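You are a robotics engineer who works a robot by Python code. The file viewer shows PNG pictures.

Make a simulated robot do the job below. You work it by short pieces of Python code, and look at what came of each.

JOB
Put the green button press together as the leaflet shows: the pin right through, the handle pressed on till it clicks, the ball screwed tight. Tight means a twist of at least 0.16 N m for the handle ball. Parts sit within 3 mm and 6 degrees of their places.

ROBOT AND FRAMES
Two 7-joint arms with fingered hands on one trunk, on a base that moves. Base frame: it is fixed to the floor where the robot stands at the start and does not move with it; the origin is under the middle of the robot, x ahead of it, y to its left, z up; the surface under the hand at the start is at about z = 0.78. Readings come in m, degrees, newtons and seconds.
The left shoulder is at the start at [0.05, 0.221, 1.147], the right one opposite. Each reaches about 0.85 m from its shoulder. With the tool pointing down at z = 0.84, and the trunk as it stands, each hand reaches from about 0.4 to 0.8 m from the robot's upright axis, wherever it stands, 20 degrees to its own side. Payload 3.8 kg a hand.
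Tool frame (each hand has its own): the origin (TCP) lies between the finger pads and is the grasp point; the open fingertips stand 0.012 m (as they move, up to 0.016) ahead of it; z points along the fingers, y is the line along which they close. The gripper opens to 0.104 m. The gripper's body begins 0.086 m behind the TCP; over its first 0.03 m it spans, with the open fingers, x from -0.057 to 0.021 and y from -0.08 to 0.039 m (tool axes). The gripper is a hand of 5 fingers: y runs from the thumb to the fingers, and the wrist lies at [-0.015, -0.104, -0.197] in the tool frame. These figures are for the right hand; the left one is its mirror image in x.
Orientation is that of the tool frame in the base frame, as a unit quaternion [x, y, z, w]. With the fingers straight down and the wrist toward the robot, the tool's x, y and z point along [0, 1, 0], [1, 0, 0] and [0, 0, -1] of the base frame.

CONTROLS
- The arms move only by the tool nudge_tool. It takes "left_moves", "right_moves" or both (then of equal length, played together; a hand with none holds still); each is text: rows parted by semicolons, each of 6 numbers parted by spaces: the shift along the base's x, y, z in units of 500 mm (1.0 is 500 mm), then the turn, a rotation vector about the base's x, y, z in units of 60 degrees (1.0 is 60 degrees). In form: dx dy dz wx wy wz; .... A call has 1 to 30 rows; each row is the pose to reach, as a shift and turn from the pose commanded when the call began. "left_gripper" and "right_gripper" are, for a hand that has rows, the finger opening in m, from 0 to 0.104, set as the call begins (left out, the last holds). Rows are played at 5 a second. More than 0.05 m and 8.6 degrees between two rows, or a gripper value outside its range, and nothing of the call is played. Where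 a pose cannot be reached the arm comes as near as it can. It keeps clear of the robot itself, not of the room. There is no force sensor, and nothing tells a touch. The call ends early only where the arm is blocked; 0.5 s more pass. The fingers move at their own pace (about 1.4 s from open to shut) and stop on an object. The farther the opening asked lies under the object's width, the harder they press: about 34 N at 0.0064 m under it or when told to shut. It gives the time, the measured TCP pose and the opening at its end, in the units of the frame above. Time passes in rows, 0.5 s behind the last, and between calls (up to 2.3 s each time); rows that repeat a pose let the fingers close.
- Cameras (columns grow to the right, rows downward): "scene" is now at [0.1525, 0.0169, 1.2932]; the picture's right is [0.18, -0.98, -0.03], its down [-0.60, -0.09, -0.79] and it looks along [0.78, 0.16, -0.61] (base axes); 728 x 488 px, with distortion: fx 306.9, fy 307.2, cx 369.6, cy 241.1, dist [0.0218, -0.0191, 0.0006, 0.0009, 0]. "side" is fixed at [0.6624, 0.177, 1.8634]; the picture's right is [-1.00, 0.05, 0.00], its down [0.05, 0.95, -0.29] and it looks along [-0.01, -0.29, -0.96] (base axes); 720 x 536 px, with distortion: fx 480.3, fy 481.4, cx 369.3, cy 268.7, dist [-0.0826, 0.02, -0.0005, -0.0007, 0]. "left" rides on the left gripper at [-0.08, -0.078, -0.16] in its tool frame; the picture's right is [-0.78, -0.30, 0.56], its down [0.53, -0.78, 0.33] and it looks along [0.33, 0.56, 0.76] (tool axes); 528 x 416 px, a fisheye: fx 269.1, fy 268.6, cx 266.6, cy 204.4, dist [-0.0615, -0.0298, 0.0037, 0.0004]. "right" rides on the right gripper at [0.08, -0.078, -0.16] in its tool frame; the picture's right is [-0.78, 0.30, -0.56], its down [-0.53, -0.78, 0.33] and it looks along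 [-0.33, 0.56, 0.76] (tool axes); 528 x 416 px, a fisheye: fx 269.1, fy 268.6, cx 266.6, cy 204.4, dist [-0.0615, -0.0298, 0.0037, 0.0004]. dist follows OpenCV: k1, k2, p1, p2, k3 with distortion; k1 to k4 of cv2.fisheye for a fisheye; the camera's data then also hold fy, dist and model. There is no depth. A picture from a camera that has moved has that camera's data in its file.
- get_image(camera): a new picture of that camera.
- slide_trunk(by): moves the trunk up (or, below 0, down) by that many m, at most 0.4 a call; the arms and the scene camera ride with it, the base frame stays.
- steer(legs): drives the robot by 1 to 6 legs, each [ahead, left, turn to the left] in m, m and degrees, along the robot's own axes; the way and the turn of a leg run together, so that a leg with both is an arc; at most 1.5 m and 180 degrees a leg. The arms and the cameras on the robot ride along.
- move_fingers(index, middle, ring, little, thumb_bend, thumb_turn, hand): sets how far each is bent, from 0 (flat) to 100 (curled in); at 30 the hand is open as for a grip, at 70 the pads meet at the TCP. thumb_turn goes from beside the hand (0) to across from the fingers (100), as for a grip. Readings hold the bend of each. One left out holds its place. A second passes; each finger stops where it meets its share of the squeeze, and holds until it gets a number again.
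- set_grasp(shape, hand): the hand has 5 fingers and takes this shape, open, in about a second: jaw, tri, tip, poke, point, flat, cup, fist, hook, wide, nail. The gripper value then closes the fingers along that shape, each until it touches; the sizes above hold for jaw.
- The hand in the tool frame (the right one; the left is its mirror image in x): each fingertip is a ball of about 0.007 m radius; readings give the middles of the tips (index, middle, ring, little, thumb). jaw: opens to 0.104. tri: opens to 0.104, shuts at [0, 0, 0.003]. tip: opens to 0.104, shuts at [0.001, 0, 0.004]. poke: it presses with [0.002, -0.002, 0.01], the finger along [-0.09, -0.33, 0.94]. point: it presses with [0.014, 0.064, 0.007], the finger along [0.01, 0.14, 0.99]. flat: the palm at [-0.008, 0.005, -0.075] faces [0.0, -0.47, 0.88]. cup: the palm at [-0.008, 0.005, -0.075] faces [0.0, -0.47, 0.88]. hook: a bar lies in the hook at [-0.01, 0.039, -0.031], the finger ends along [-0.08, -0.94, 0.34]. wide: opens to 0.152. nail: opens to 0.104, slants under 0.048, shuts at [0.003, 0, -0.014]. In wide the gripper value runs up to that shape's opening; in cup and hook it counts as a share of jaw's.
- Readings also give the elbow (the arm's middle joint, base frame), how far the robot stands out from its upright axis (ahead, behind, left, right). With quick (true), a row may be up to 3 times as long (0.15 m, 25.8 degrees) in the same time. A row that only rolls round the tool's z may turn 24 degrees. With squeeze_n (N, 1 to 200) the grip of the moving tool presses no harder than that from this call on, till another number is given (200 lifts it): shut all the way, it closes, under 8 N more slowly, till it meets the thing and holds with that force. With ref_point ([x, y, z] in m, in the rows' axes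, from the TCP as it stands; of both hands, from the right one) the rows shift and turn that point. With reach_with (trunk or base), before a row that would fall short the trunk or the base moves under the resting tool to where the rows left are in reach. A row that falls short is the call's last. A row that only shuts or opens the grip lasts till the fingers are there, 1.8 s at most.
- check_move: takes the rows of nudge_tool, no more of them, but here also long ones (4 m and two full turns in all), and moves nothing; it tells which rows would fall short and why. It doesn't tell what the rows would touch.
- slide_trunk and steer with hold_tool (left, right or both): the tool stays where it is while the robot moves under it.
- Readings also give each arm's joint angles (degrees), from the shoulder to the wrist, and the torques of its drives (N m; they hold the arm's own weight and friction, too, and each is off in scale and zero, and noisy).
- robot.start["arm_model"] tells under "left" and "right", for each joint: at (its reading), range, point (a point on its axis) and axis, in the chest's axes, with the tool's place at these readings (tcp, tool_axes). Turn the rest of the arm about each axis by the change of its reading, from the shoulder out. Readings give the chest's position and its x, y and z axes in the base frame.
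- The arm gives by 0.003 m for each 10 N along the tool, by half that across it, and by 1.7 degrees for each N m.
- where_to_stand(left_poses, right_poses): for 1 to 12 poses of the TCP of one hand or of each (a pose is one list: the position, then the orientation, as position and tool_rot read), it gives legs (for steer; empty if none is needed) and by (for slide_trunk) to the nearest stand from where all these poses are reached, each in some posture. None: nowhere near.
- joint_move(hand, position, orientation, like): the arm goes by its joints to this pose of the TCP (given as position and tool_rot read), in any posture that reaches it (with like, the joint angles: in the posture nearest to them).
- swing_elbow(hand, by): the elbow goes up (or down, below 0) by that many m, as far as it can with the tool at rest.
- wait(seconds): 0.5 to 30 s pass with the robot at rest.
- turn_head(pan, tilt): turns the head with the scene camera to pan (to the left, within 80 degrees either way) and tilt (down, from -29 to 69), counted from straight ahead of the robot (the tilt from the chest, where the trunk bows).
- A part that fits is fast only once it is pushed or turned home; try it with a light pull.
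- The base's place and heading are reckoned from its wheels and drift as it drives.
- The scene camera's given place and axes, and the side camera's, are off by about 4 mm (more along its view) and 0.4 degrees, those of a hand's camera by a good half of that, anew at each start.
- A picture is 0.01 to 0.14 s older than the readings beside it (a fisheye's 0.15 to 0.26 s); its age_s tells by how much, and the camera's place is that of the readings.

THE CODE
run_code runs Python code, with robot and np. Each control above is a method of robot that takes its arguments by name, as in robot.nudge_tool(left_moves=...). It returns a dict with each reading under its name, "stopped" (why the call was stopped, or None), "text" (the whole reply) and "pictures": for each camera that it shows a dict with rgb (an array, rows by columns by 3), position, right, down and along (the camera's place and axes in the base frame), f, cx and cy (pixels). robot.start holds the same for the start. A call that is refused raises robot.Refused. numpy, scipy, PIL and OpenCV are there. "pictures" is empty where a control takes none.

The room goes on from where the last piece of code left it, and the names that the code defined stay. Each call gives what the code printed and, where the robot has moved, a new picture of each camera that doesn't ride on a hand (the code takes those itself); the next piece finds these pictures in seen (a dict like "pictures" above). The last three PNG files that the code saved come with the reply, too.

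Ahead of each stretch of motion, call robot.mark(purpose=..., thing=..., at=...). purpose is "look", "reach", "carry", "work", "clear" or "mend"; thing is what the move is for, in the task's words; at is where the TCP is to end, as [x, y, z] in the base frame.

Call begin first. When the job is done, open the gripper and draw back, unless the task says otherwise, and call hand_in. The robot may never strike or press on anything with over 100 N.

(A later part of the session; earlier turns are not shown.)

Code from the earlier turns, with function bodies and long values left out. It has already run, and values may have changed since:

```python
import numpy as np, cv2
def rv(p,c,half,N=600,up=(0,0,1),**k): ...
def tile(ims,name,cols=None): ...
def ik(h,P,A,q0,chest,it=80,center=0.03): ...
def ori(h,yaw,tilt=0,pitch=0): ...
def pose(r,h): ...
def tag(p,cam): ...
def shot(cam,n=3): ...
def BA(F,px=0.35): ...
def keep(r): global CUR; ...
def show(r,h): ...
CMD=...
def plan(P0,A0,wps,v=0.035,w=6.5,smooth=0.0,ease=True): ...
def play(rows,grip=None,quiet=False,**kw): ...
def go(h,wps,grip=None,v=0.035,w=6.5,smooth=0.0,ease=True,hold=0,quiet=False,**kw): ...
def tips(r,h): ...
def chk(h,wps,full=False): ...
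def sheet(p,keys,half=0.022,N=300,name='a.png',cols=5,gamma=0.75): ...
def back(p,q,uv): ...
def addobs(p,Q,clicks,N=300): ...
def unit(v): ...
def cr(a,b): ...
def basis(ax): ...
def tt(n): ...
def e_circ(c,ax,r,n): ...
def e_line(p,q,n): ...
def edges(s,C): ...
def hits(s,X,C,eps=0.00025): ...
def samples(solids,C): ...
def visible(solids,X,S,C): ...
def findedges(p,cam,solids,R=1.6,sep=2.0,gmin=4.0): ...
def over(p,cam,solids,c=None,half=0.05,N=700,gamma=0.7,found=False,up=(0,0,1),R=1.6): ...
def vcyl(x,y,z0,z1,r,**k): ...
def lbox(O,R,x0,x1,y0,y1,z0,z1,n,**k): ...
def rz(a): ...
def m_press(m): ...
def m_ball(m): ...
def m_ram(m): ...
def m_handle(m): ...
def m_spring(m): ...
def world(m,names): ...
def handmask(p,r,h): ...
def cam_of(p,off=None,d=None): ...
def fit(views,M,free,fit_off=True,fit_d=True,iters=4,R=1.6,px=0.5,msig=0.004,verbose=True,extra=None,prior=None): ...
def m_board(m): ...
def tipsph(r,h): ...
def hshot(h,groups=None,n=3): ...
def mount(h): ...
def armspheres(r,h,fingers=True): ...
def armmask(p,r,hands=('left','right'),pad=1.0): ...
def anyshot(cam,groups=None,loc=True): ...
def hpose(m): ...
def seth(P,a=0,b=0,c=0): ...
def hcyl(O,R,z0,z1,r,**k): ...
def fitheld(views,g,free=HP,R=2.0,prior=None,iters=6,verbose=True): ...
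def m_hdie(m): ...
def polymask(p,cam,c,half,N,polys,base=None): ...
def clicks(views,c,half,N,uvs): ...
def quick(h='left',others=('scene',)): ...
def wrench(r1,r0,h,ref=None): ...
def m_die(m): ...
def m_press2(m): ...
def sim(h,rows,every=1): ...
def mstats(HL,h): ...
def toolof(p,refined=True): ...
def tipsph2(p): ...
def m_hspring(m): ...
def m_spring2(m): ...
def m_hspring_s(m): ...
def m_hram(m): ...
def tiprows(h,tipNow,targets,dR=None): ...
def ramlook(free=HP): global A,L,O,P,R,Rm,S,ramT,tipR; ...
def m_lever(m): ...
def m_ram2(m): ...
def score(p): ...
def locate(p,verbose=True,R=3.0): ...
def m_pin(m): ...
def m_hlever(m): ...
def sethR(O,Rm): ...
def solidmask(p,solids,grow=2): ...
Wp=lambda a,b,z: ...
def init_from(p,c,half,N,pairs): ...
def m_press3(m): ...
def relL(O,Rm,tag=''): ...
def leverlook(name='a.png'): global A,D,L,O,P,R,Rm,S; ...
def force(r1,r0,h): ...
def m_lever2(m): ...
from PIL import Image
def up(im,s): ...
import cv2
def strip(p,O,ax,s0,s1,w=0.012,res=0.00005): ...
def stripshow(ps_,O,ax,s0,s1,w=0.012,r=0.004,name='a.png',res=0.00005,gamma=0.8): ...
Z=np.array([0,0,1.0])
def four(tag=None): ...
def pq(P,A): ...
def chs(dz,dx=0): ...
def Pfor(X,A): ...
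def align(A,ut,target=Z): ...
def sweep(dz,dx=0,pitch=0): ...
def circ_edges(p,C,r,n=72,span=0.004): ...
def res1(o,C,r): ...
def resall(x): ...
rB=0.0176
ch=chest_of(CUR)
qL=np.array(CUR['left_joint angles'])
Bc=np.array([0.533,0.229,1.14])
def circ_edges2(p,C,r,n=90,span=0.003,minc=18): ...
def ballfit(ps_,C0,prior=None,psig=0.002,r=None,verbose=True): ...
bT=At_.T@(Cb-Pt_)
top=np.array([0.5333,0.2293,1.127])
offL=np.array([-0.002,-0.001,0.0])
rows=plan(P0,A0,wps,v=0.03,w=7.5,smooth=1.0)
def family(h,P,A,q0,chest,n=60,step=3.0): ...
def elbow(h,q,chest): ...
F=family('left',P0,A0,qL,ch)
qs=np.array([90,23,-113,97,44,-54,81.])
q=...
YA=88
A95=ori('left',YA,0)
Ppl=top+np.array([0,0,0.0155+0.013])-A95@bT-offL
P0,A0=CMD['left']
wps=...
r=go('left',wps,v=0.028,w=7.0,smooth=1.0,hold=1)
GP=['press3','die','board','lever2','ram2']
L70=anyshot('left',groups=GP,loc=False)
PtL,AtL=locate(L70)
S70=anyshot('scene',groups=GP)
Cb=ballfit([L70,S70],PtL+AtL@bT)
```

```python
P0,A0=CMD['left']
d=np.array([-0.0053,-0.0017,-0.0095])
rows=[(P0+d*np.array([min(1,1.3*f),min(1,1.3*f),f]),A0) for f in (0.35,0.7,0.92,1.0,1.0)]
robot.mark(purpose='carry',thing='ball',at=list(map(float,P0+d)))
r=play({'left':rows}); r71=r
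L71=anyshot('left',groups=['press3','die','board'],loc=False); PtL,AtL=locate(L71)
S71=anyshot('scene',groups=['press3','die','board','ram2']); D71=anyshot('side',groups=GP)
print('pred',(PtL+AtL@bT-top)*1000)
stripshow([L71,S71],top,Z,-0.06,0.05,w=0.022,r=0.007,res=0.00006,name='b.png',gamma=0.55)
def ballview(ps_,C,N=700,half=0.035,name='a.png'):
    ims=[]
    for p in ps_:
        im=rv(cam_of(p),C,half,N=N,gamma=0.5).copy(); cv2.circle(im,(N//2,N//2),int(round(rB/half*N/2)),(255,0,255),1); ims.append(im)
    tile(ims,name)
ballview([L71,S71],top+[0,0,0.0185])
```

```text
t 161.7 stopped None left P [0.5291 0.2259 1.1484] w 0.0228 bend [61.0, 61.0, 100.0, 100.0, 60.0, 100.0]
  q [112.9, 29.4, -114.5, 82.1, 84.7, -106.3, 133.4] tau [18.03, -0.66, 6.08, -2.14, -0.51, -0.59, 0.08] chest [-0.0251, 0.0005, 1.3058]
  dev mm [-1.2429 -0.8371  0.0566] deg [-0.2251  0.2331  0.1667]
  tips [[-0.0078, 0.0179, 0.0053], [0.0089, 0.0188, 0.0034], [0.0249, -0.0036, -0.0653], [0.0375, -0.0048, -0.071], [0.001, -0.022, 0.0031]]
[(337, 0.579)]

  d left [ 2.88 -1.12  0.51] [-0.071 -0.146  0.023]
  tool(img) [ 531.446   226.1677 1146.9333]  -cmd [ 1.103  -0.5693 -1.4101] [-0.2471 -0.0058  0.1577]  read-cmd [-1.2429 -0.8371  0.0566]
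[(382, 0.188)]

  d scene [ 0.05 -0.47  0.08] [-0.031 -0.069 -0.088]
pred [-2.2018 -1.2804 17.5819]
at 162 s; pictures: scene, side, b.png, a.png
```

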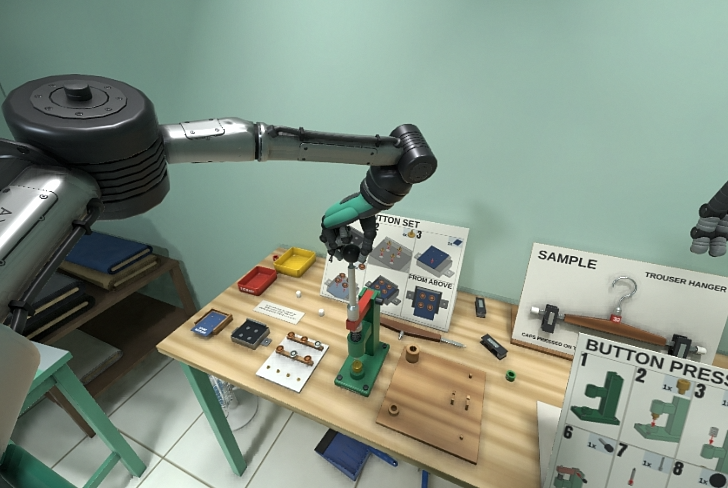

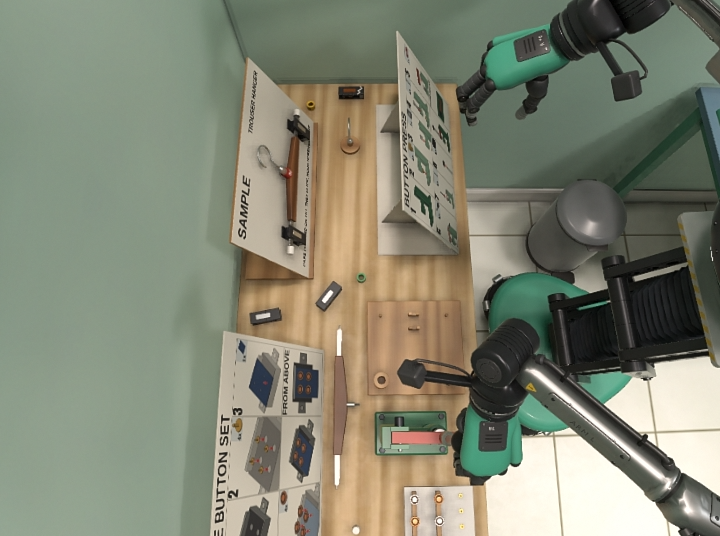

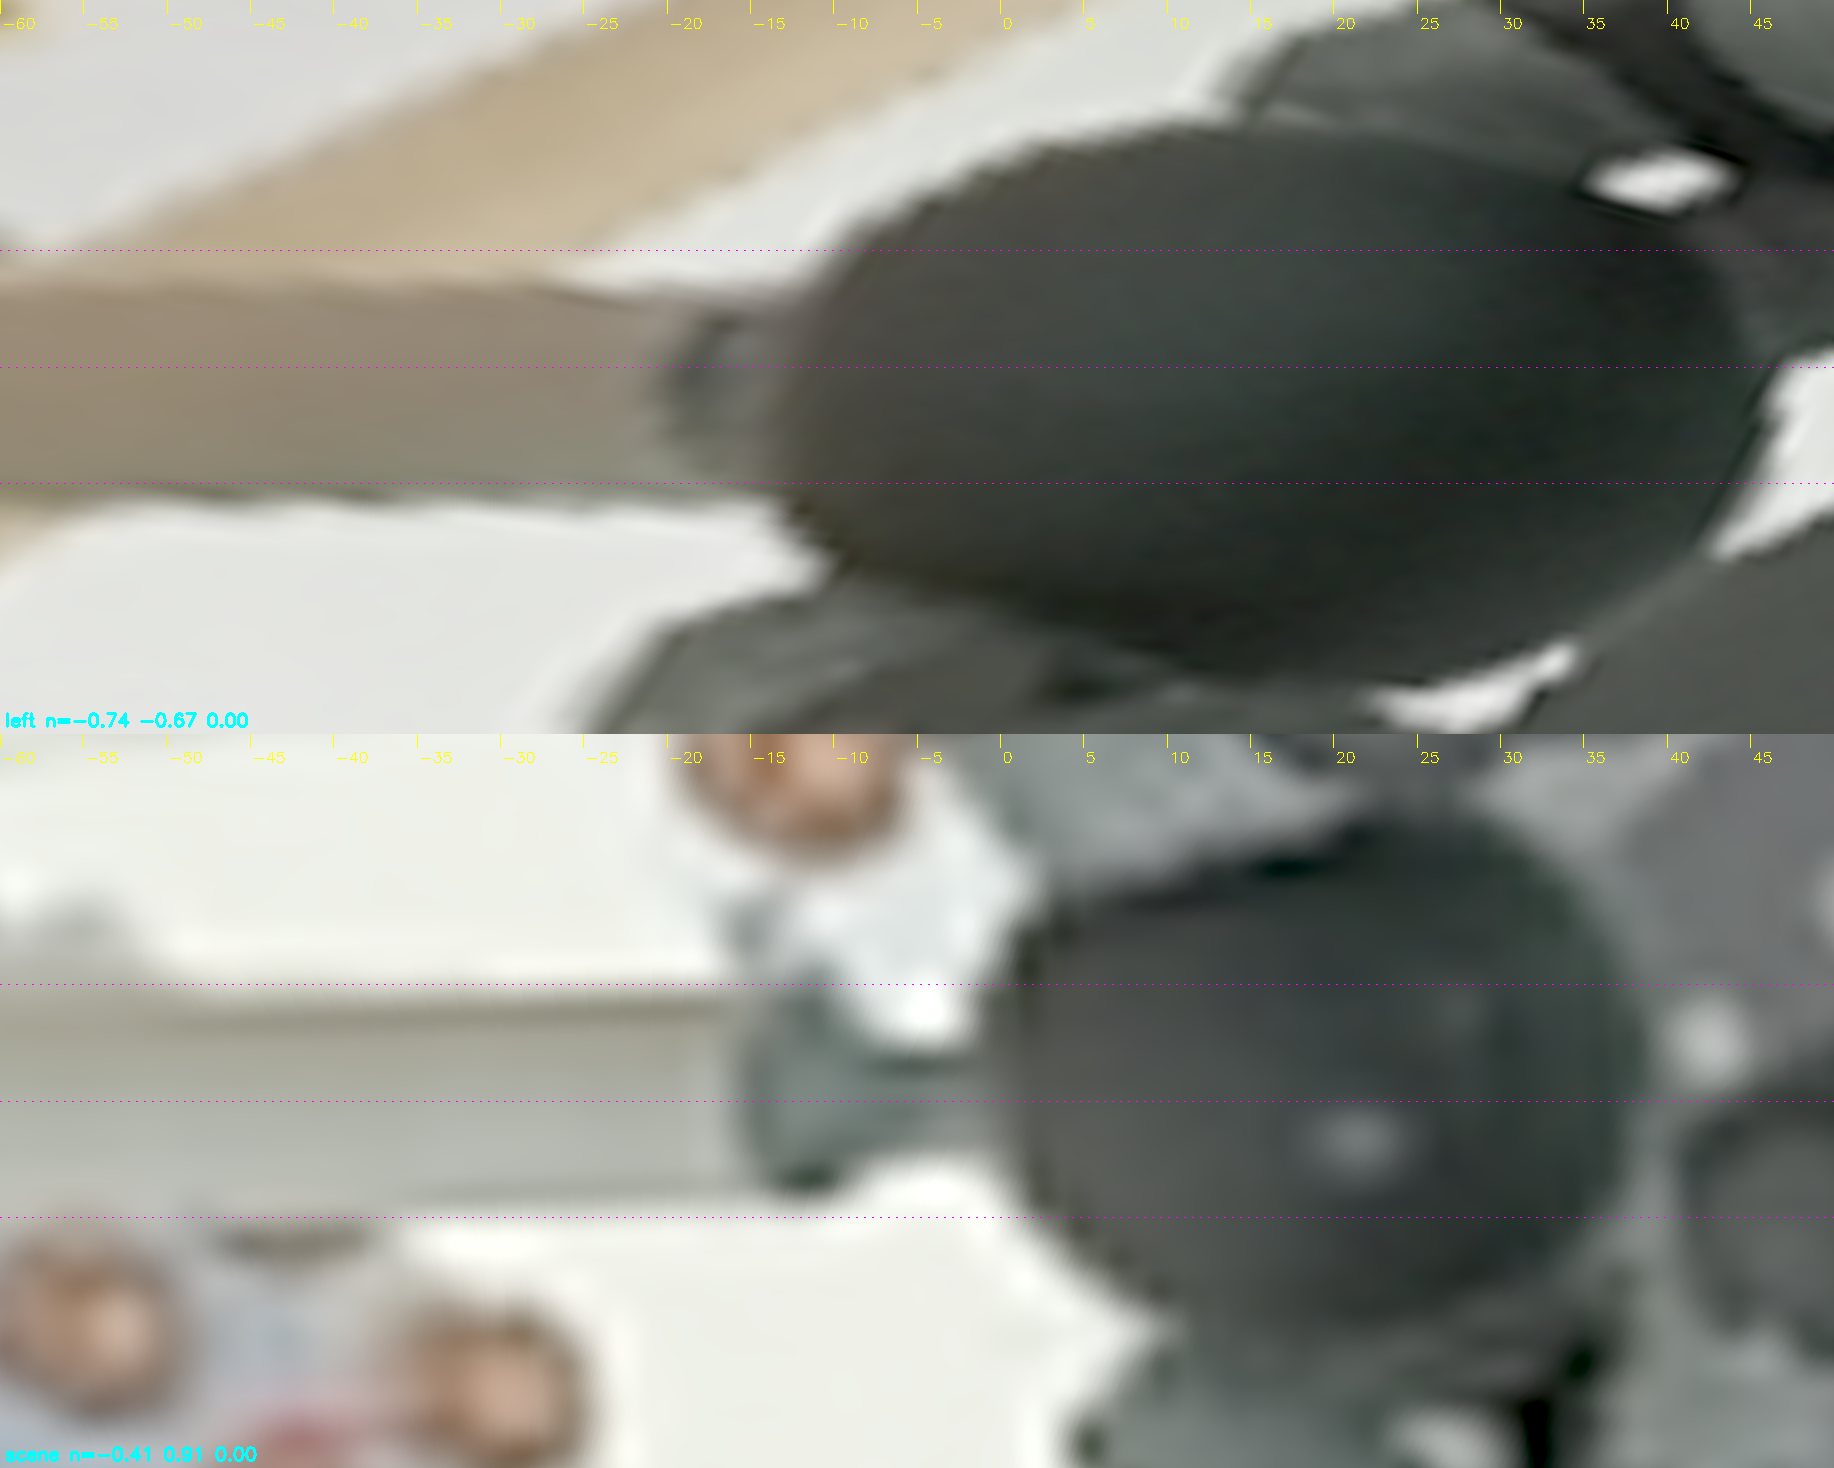

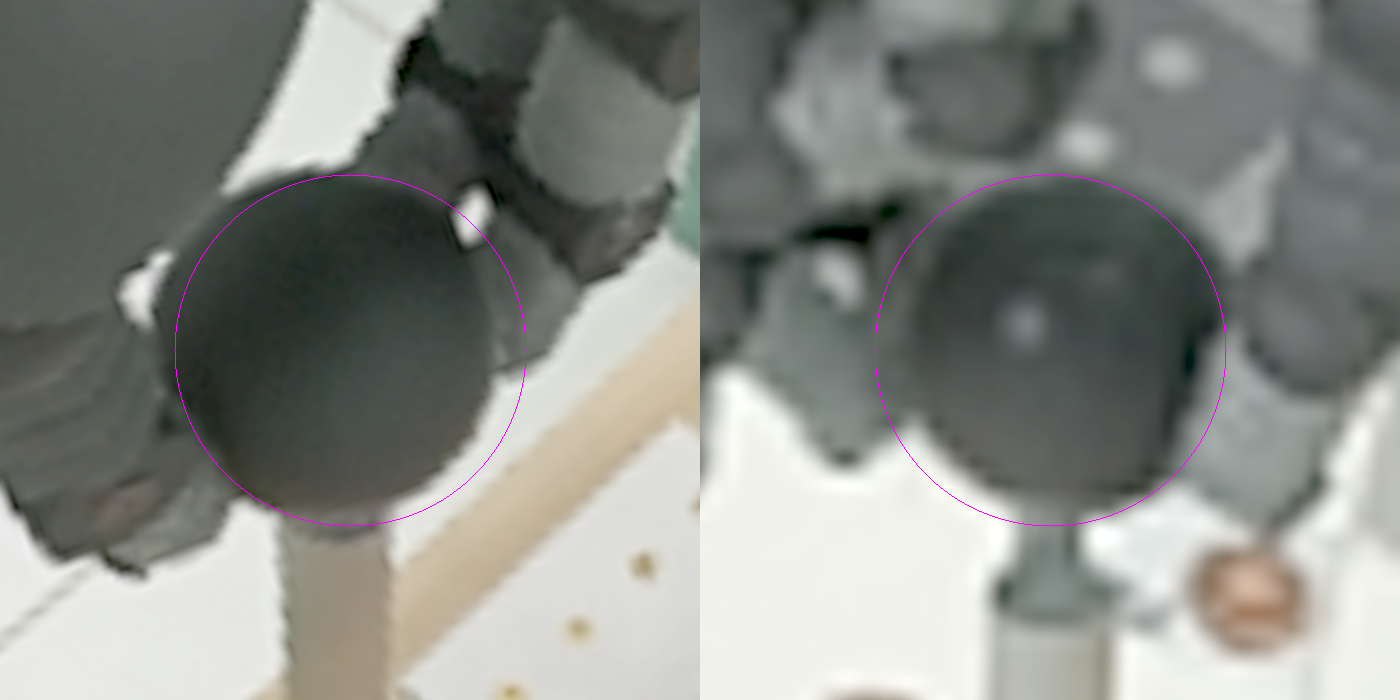

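```python
P0,A0=CMD['left']
rows=[(P0+np.array([0.0001,0.0007,0])*min(1,z/0.002)+np.array([0,0,-z]),A0) for z in (0.0015,0.0035,0.0055,0.0075,0.009)]
robot.mark(purpose='work',thing='ball',at=list(map(float,rows[-1][0])))
r=play({'left':rows}); r72=r
print(force(r72,r71,'left'), wrench(r72,r71,'left'))
def look(tag=''):
    L=anyshot('left',groups=['press3','die','board'],loc=False); L['d']=L71['d'].copy(); PtL,AtL=locate(L)
    S=anyshot('scene',groups=['press3','die','board','ram2'])
    return L,S
L72,S72=look()
stripshow([L72,S71,S72],top,Z,-0.06,0.05,w=0.02,r=0.007,res=0.00007,name='b.png',gamma=0.55)
```

```text
t 163.1 stopped None left P [0.5291 0.2268 1.1398] w 0.025 bend [61.0, 61.0, 100.0, 100.0, 59.0, 100.0]
  q [111.9, 29.3, -114.6, 82.0, 84.3, -105.6, 133.8] tau [18.25, -0.04, 6.36, -1.85, -0.59, -0.24, 0.13] chest [-0.0254, 0.0008, 1.3058]
  dev mm [-1.3429 -0.6371  0.4566] deg [-0.2251  0.2331  0.1667]
  tips [[-0.0085, 0.0185, 0.004], [0.0082, 0.0184, 0.0034], [0.0249, -0.0036, -0.0653], [0.0375, -0.0048, -0.071], [0.0004, -0.0213, 0.0029]]
wrench on hand [ 3.1793 -1.9915  0.1694  0.5827  0.8966  0.5017]  res [-0.0661  0.0264  0.0987  0.     -0.0029 -0.004  -0.0001] 
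 force only [-1.2085  0.526   0.4334] res [0.2439 0.8467 0.1336 0.3707 0.0107 0.0582 0.0165]
[-1.2562  0.5122  0.4476] [ 3.1793 -1.9915  0.1694  0.5827  0.8966  0.5017]
[(338, 0.464)]

  d left [ 2.26 -1.25  0.26] [-0.04  -0.165  0.03 ]
  tool(img) [ 532.1158  226.1401 1138.423 ]  -cmd [ 1.6728 -1.297  -0.9204] [-0.2025  0.0304  0.1651]  read-cmd [-1.3429 -0.6371  0.4566]
[(378, 0.202)]

  d scene [-0.03 -0.52  0.11] [-0.032 -0.072 -0.069]
at 163 s; pictures: scene, side, b.png
```

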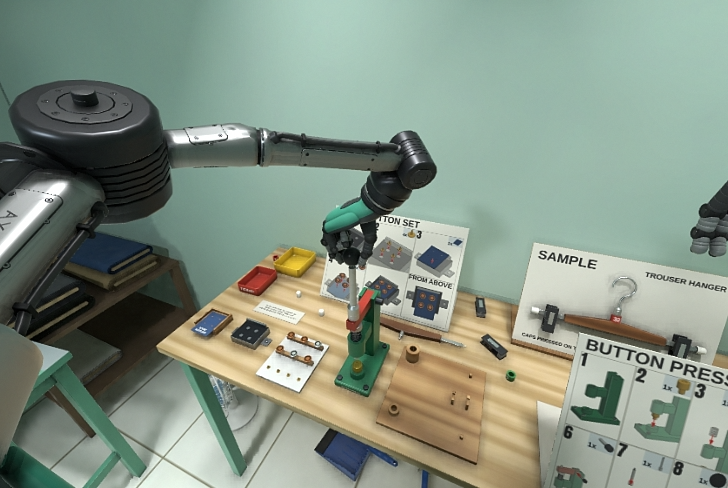

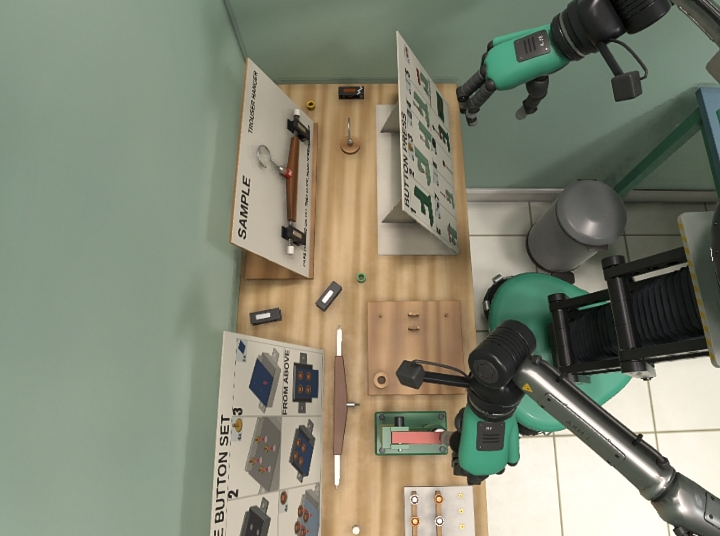

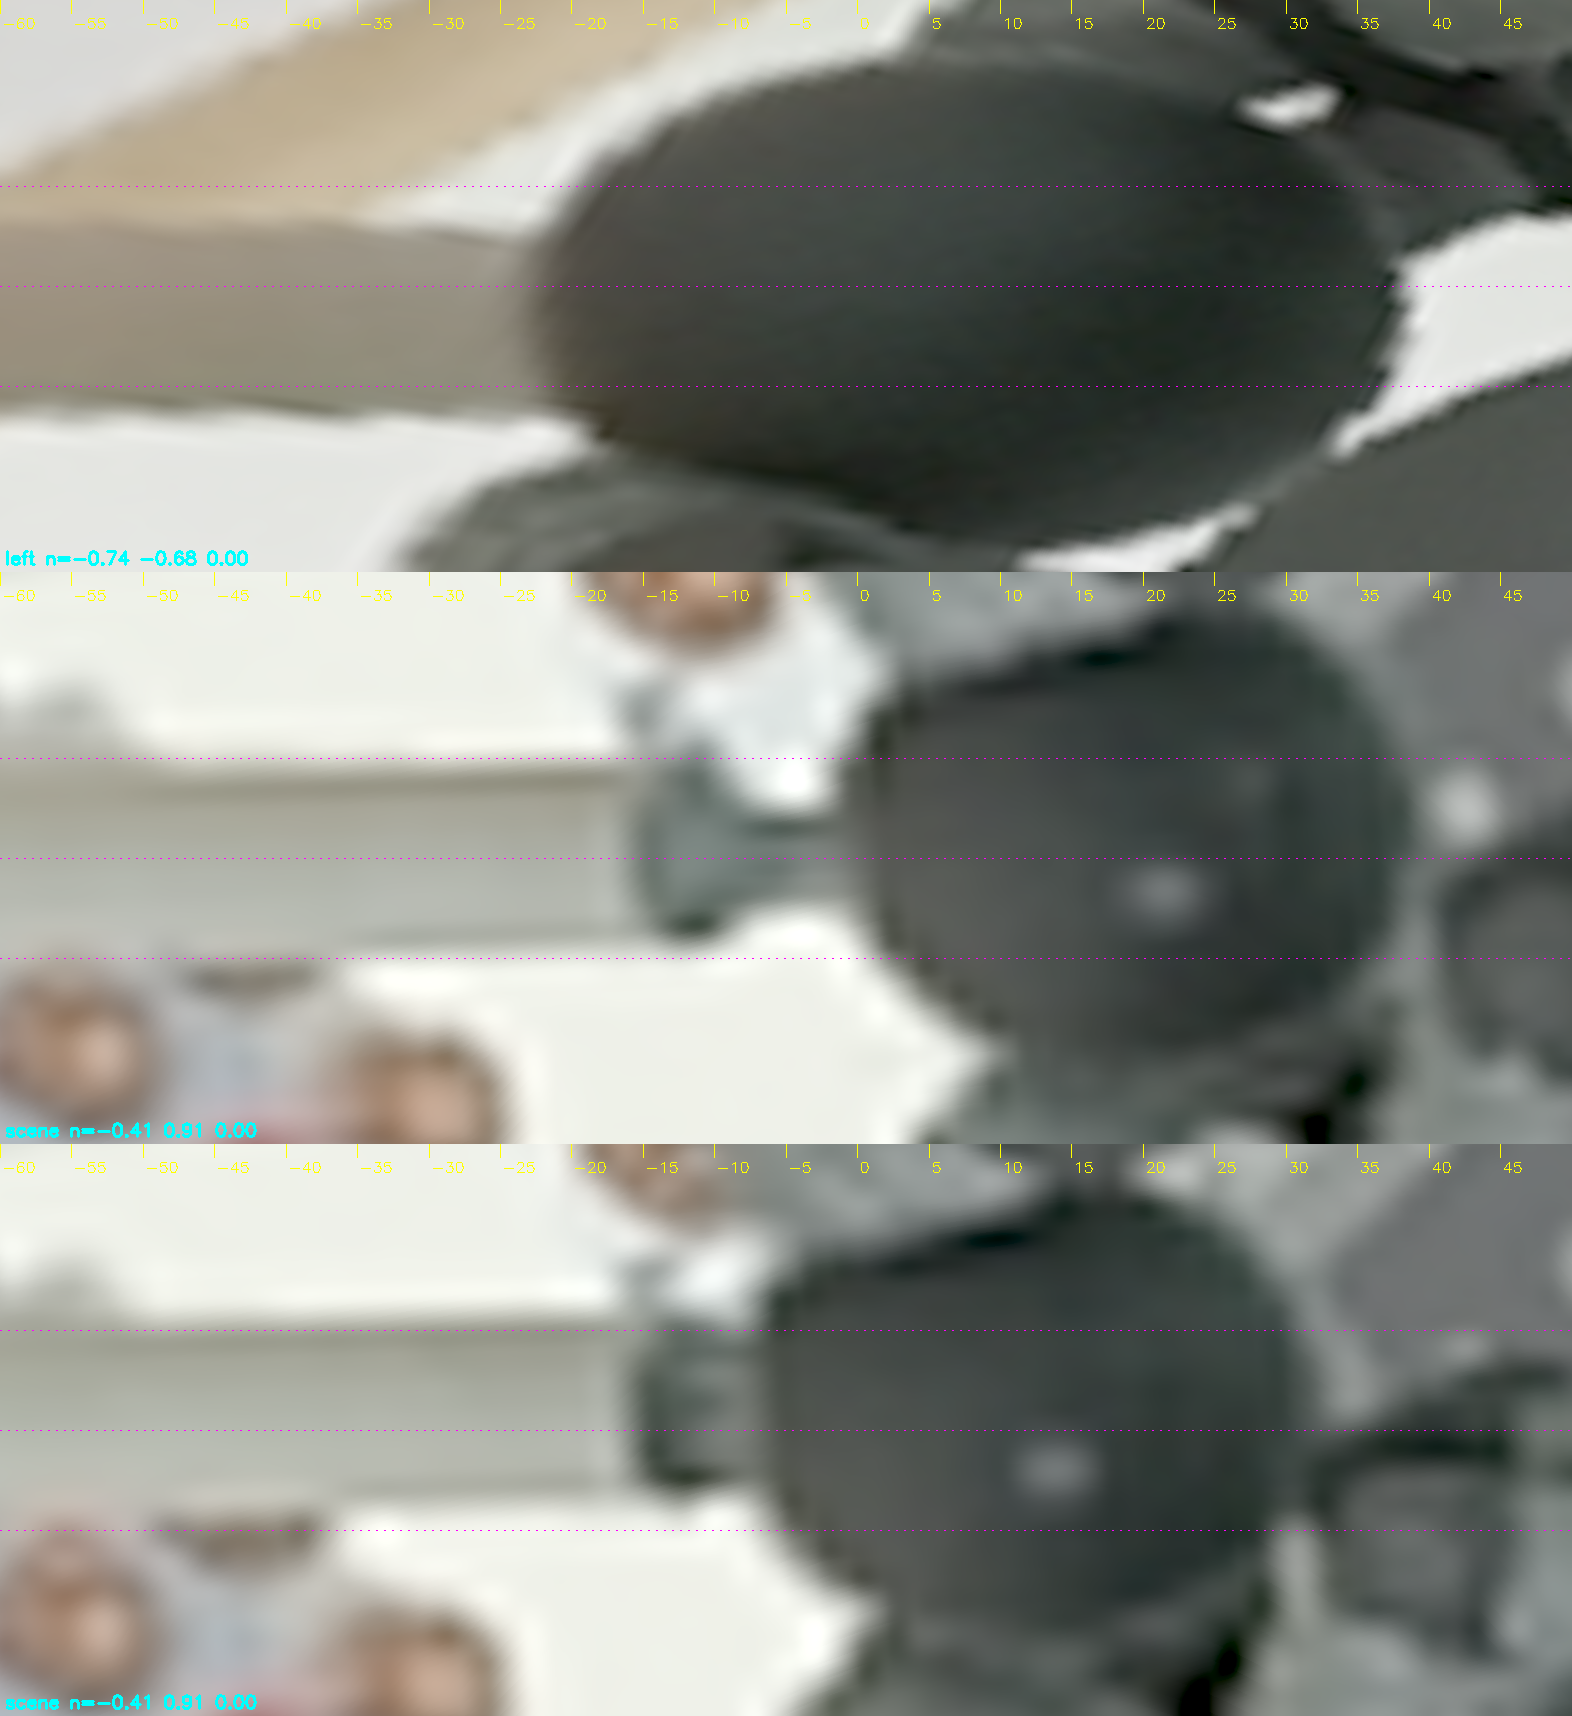

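```python
P0,A0=CMD['left']
Cc=P0+A0@bT+np.array([-0.0002,0.0012,0])   # commanded place of the ball's centre
zc0=Cc[2]
def turnrows(y0,y1,z0,z1,step=8.3,C=None,bt=None,ease=True):
    C=Cc if C is None else C; bt=bT if bt is None else bt
    n=int(np.ceil(abs(y1-y0)/step))+(1 if ease else 0)
    w=np.ones(n)
    if ease: w[0]=w[-1]=0.5
    f=np.cumsum(w)/w.sum()
    out=[]
    for t in f:
        A=ori('left',y0+(y1-y0)*t,0); out.append((np.array([C[0],C[1],z0+(z1-z0)*t])-A@bt,A))
    return out
rows=[(np.array([Cc[0],Cc[1],zc0-z])-A0@bT,A0) for z in (0.0015,0.003)]+turnrows(88,0,zc0-0.003,zc0-0.0036)
robot.mark(purpose='work',thing='ball',at=list(map(float,rows[-1][0])))
r=play({'left':rows}); r73=r
L73,S73=look()
stripshow([L73,S72,S73],top,Z,-0.06,0.05,w=0.02,r=0.007,res=0.00007,name='b.png',gamma=0.55)
```

```text
t 166.4 stopped None left P [0.5268 0.2295 1.1354] w 0.0238 bend [60.0, 61.0, 100.0, 100.0, 60.0, 100.0]
  q [119.6, 59.1, -118.8, 109.5, 71.2, -58.1, 57.0] tau [13.32, -1.81, 7.1, -0.99, -0.13, 0.08, 0.06] chest [-0.0249, 0.0005, 1.3053]
  dev mm [-1.2502 -0.5922 -0.3434] deg [ 0.1621 -0.3242  0.    ]
  tips [[-0.0091, 0.0187, 0.0051], [0.0077, 0.0193, 0.0041], [0.0249, -0.0036, -0.0653], [0.0375, -0.0048, -0.071], [0.0003, -0.0211, 0.0028]]
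[(367, 0.264)]

  d left [-1.3  -0.23  0.87] [-0.009 -0.013 -0.057]
  tool(img) [ 528.3019  229.5281 1136.1155]  -cmd [ 0.2518 -0.5641  0.3721] [ 0.0701 -0.3299  0.0311]  read-cmd [-1.2502 -0.5922 -0.3434]
[(384, 0.201)]

  d scene [ 0.07 -0.62  0.04] [-0.035 -0.078 -0.088]
at 166 s; pictures: scene, side, b.png
```

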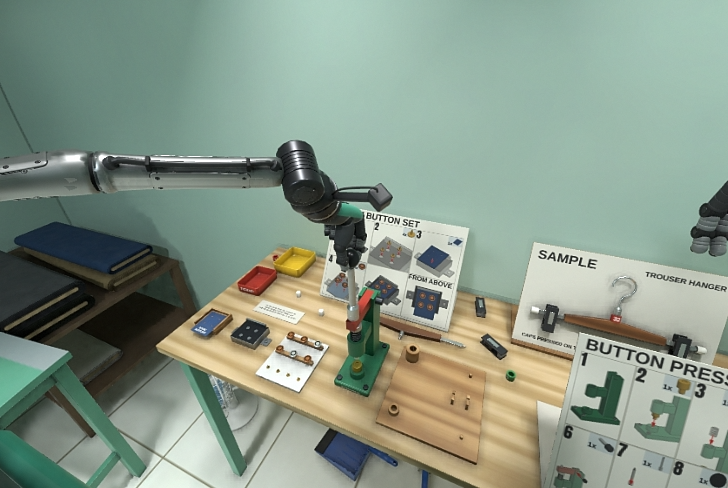

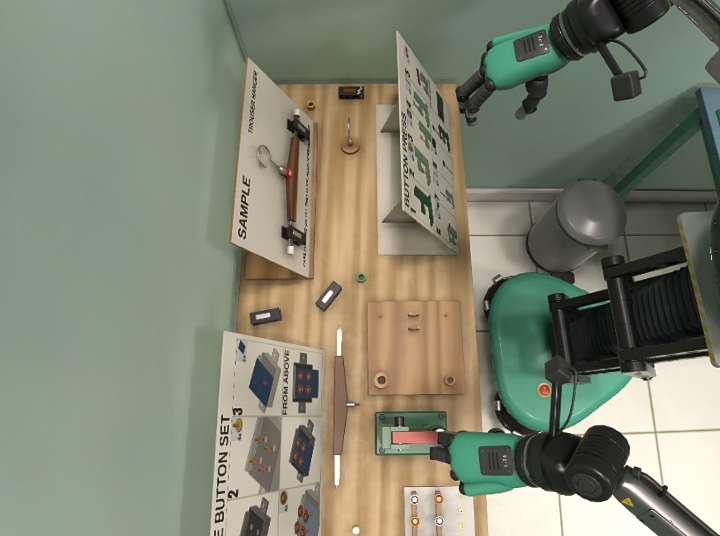

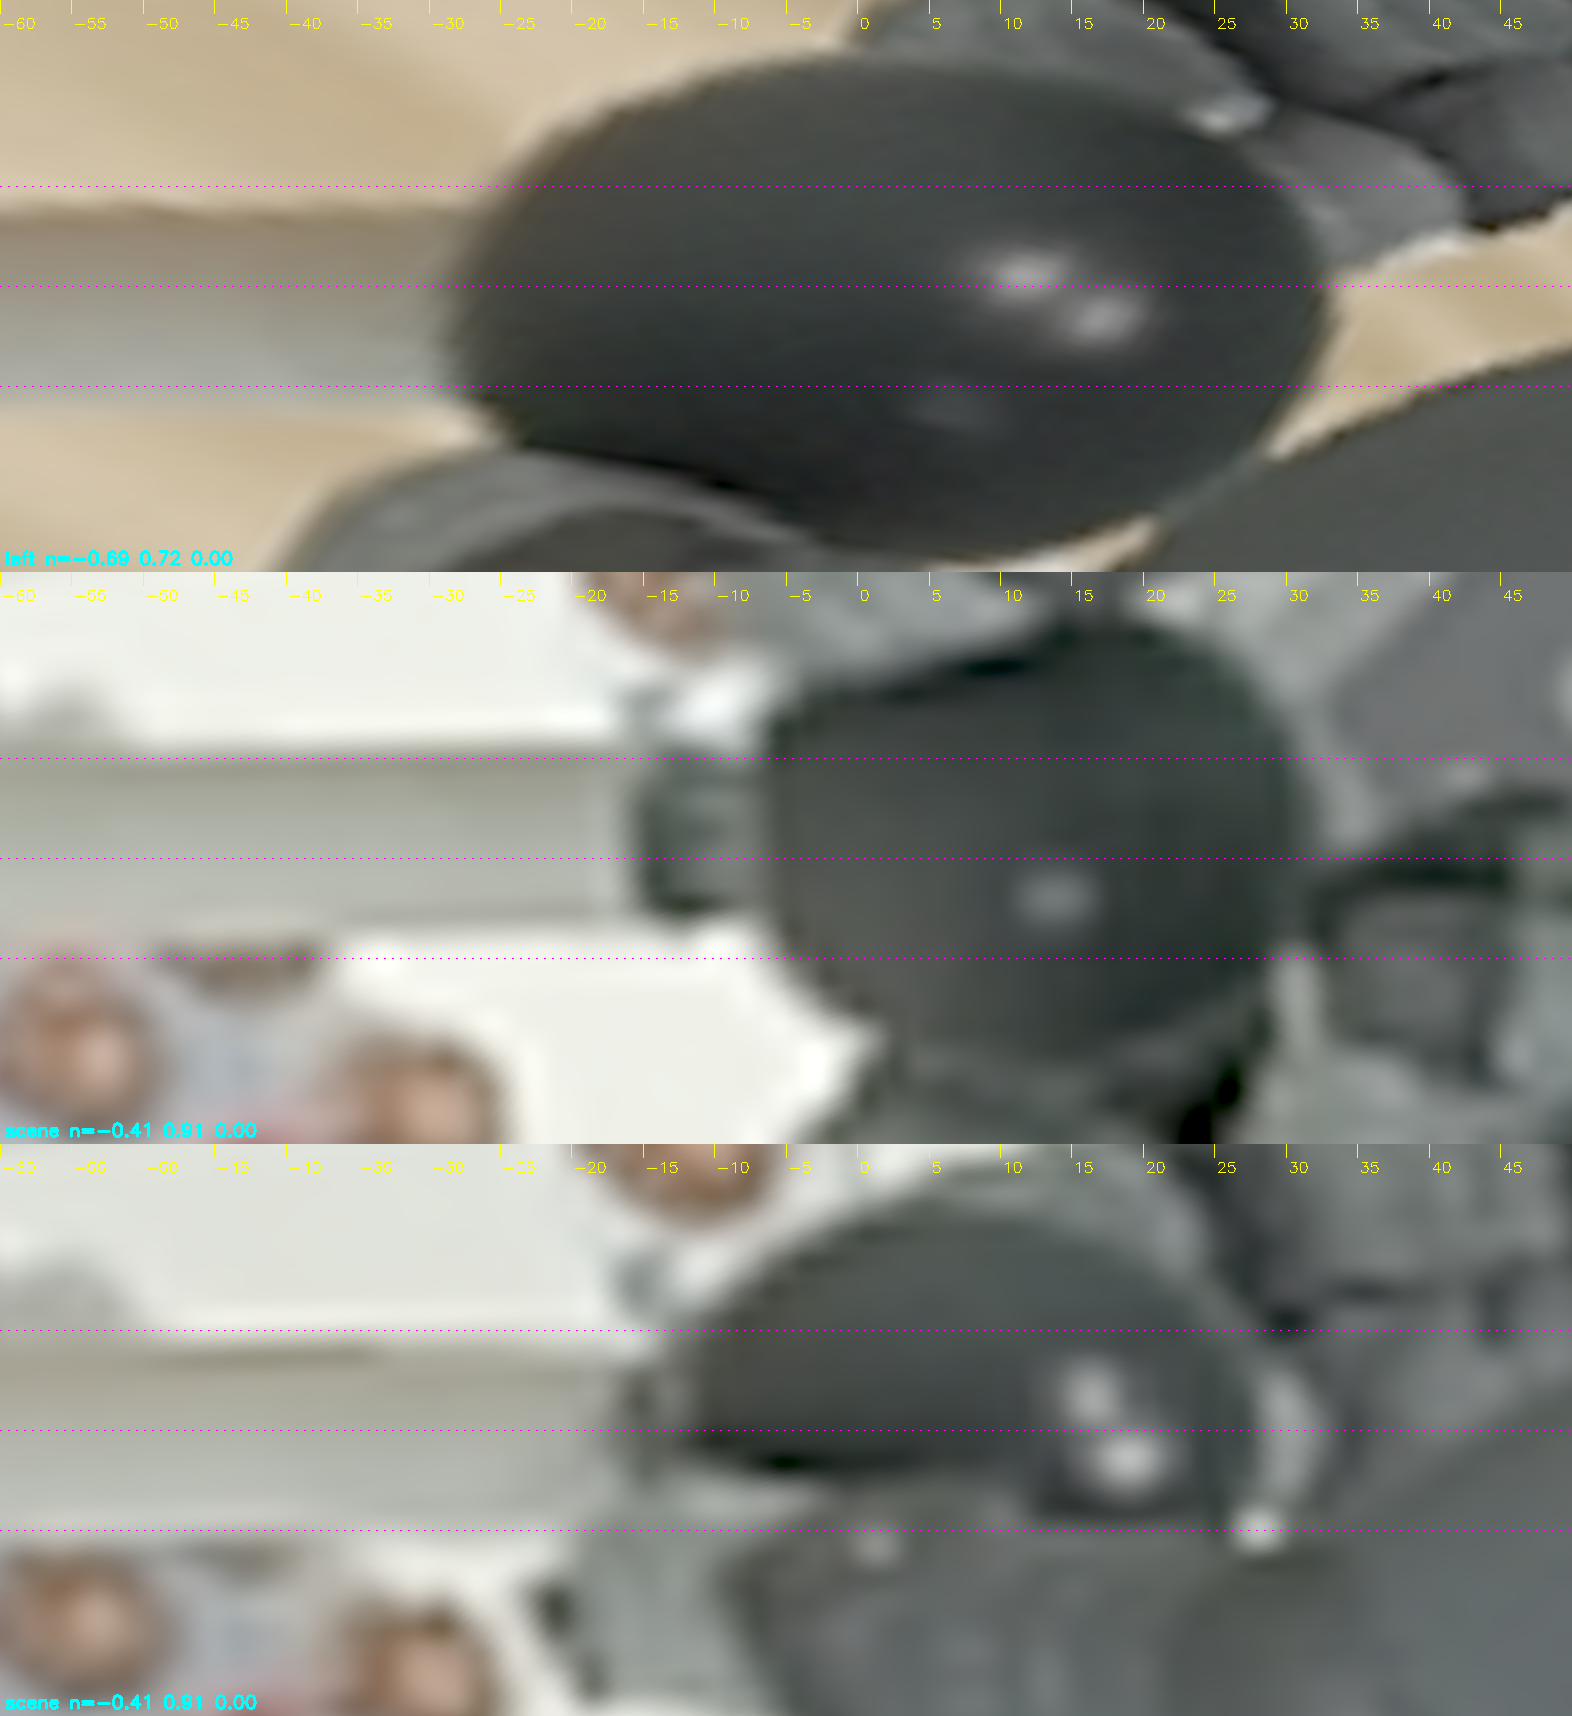

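```python
Cc=Cc+np.array([0.0012,-0.0006,0])
rows=turnrows(0,-8,zc0-0.0036,zc0-0.006,step=4.1,ease=False)+turnrows(-8,-115,zc0-0.006,zc0-0.0068,ease=False)
rows=rows+[rows[-1]]
r=play({'left':rows}); r74=r
L74,S74=look()
stripshow([L74,S73,S74],top,Z,-0.06,0.05,w=0.02,r=0.007,res=0.00007,name='b.png',gamma=0.55)
```

```text
t 170.1 stopped None left P [0.5297 0.2304 1.1355] w 0.0237 bend [61.0, 62.0, 100.0, 100.0, 60.0, 100.0]
  q [97.3, 37.8, -97.6, 53.2, 133.1, -95.7, -97.9] tau [17.36, -0.35, 4.09, -0.62, 0.07, -0.21, 0.07] chest [-0.0247, 0.0012, 1.3061]
  dev mm [-1.8122 -1.3489  2.9566] deg [-0.3852 -0.1493  0.2903]
  tips [[-0.0093, 0.0177, 0.0044], [0.0089, 0.0183, 0.0032], [0.0249, -0.0036, -0.0653], [0.0375, -0.0048, -0.071], [0.0003, -0.0211, 0.0028]]
[(396, 0.276)]

  d left [ 2.31  5.09 -1.45] [ 0.073 -0.047  0.119]
  tool(img) [ 531.4514  233.6703 1133.0802]  -cmd [-0.0608  1.9215  0.5368] [-0.3131  0.0149  0.4192]  read-cmd [-1.8122 -1.3489  2.9566]
[(386, 0.197)]

  d scene [ 0.29 -0.51  0.16] [-0.033 -0.089 -0.114]
at 170 s; pictures: scene, side, b.png
```

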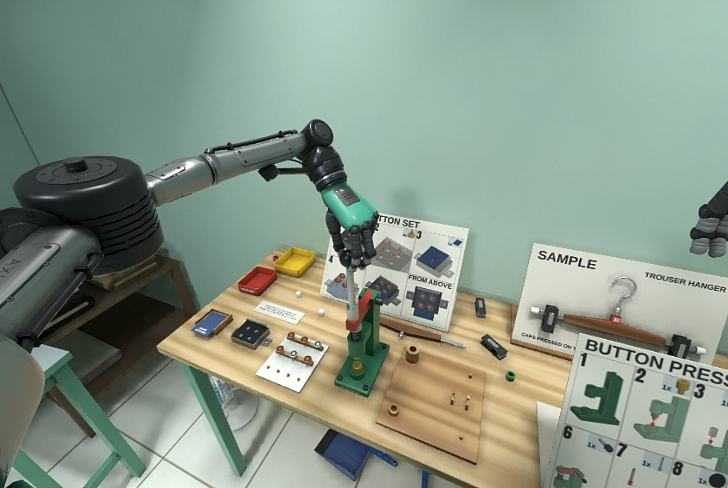

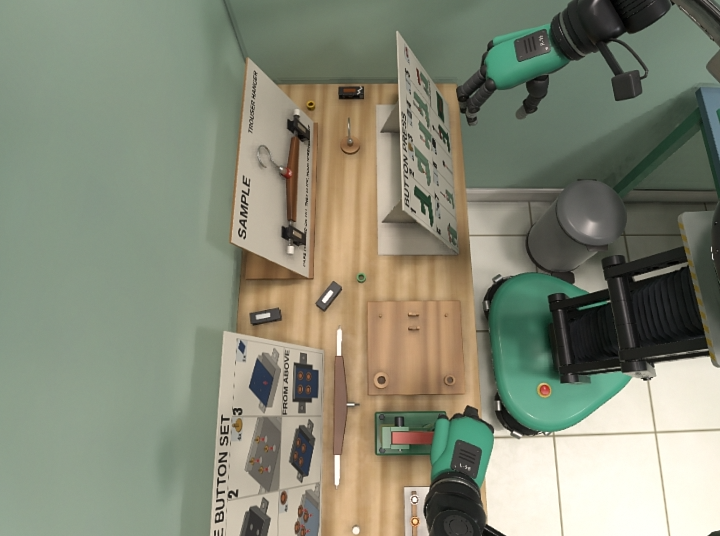

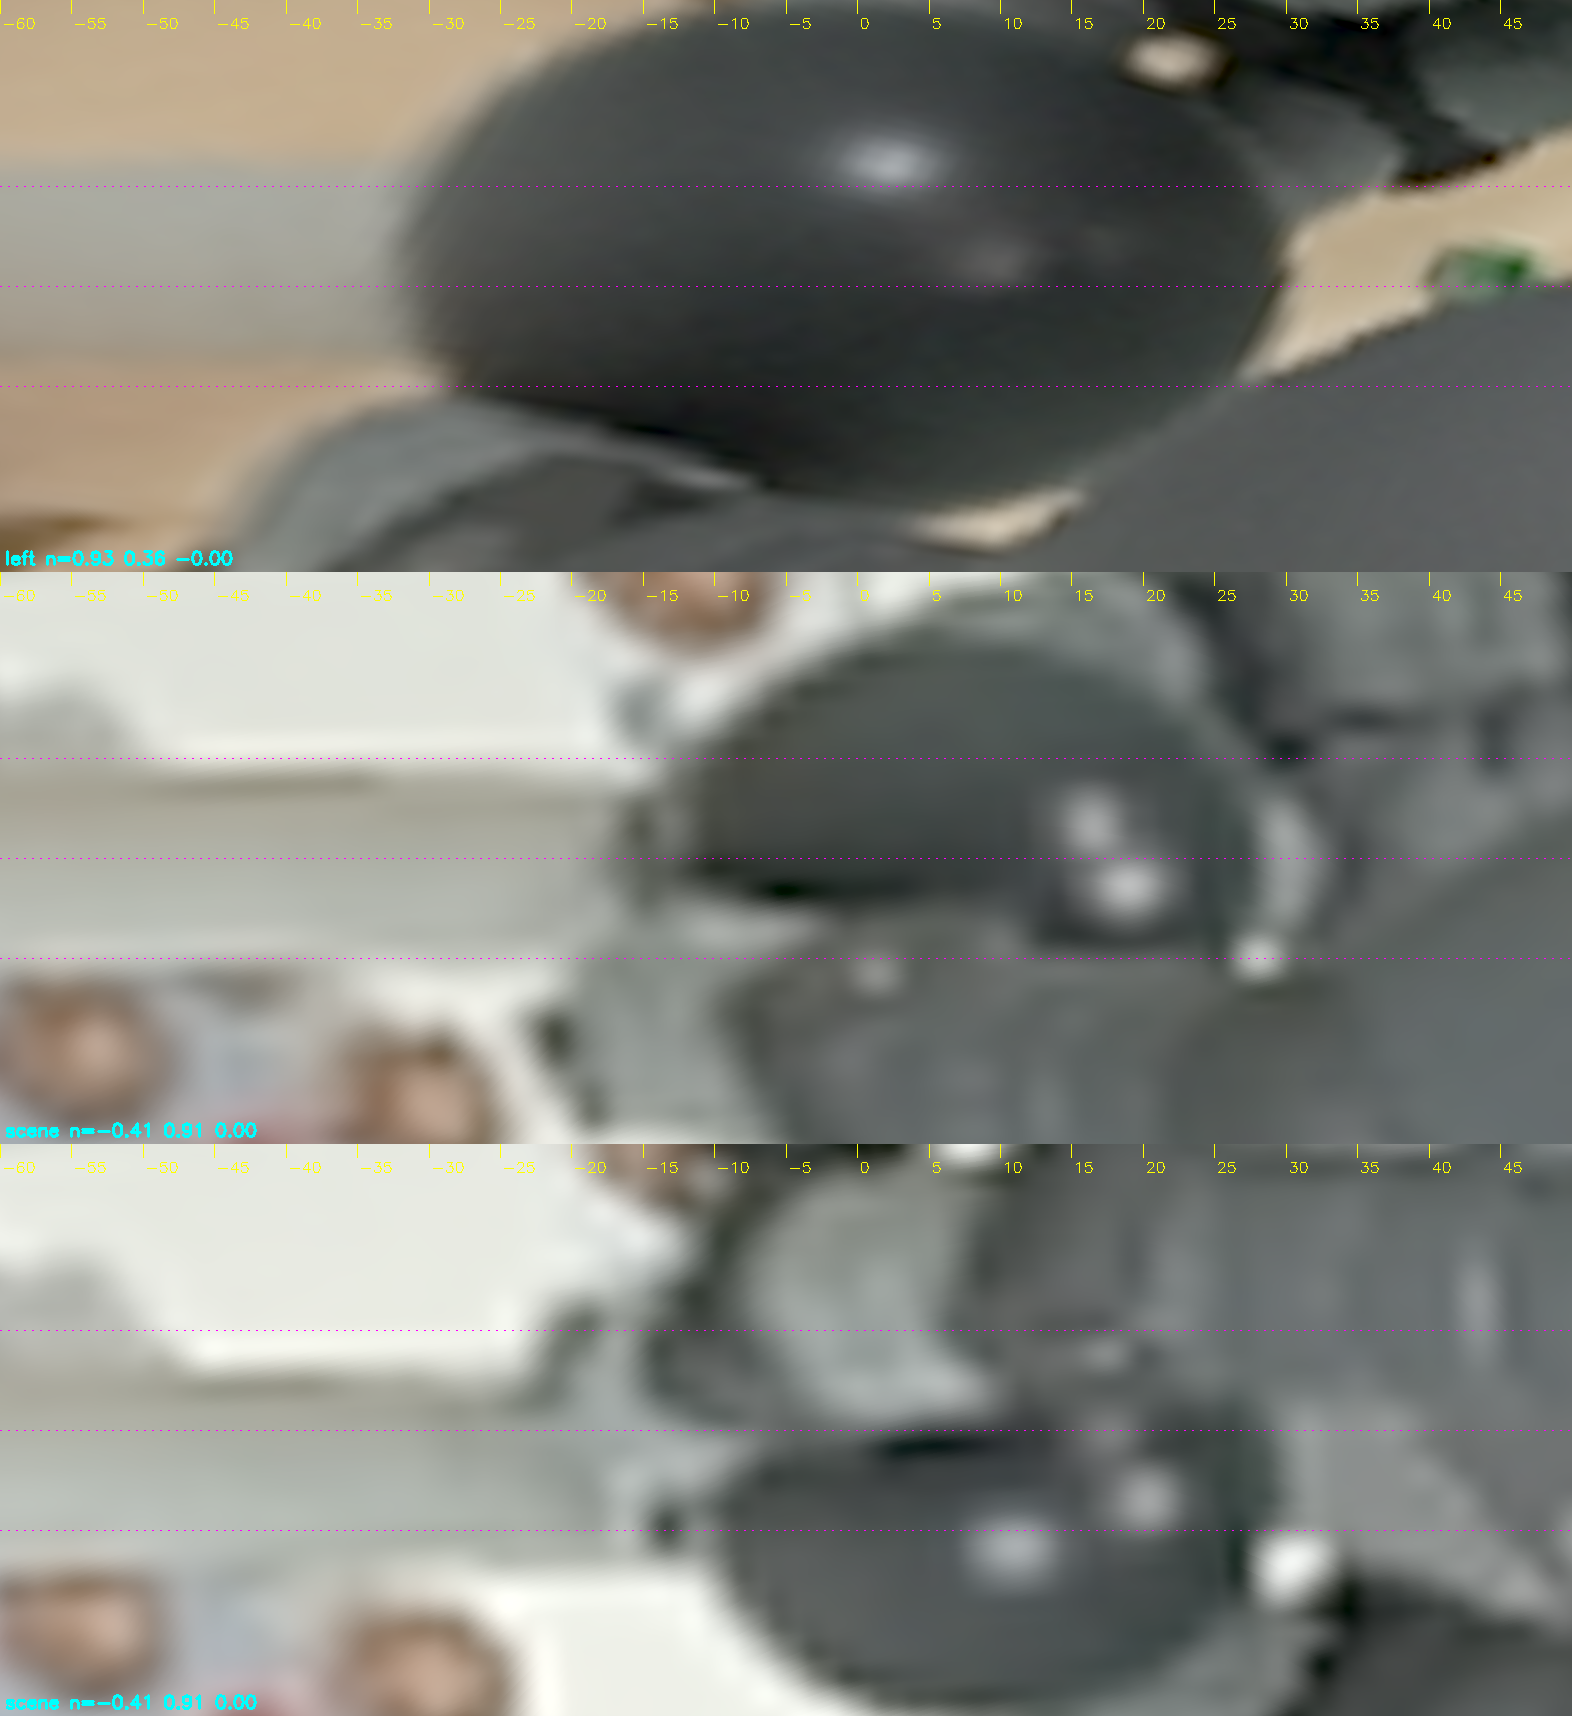

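```python
YS=np.array([-115,0,88.]); CX=np.array([0.5339,0.5330,0.5298]); CY=np.array([0.2277,0.2299,0.2308])
def Cof(y): return np.array([np.interp(y,YS,CX),np.interp(y,YS,CY)])
def turnrows2(y0,y1,z0,z1,step=8.3,ease=(True,True)):
    n=int(np.ceil(abs(y1-y0)/step+0.5*sum(ease)))
    w=np.ones(n)
    if ease[0]: w[0]=0.5
    if ease[1]: w[-1]=0.5
    f=np.cumsum(w)/w.sum(); out=[]
    for t in f:
        y=y0+(y1-y0)*t; A=ori('left',y,0); out.append((np.r_[Cof(y),z0+(z1-z0)*t]-A@bT,A))
    return out
P0,A0=CMD['left']
zb=top[2]+0.0095+0.0005
print('commanded centre z now',(P0+A0@bT)[2],'next',zb)
robot.mark(purpose='work',thing='ball',at=list(map(float,np.r_[Cof(88),zb]-ori('left',88,0)@bT)))
back=[(P0,A0)]*2+turnrows2(-115,88,(P0+A0@bT)[2],zb,step=17)
try:
    r=play({'left':back},{'left':0.062})
except robot.Refused as e:
    print('refused',e); r=None
if r is not None:
    r75=r
    L75,S75=look()
    stripshow([L75,S72,S75],top,Z,-0.06,0.05,w=0.02,r=0.007,res=0.00007,name='b.png',gamma=0.55)
```

```text
commanded centre z now 1.1302 next 1.137
t 174.8 stopped None left P [0.5295 0.2274 1.1385] w 0.0623 bend [46.0, 46.0, 95.0, 96.0, 46.0, 100.0]
  q [113.7, 29.0, -117.5, 82.6, 86.2, -103.6, 134.0] tau [18.02, -0.74, 5.91, -2.1, -0.5, -0.67, 0.08] chest [-0.0247, -0.0001, 1.3072]
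  dev mm [-0.6429 -1.5371 -0.8434] deg [-0.3437  0.006   0.0521]
  tips [[-0.0093, 0.0381, 0.0037], [0.0076, 0.0381, 0.0036], [0.0248, -0.0069, -0.0546], [0.0358, -0.0099, -0.062], [0.0012, -0.0391, 0.0036]]
[(342, 0.495)]

  d left [ 3.22 -0.29  0.37] [-0.081 -0.164 -0.022]
  tool(img) [ 531.8892  226.7931 1137.6608]  -cmd [ 1.7462 -2.144  -1.6826] [-0.3748 -0.0322 -0.0738]  read-cmd [-0.6429 -1.5371 -0.8434]
[(387, 0.206)]

  d scene [ 0.19 -0.5   0.05] [-0.034 -0.079 -0.076]
at 175 s; pictures: scene, side, b.png
```

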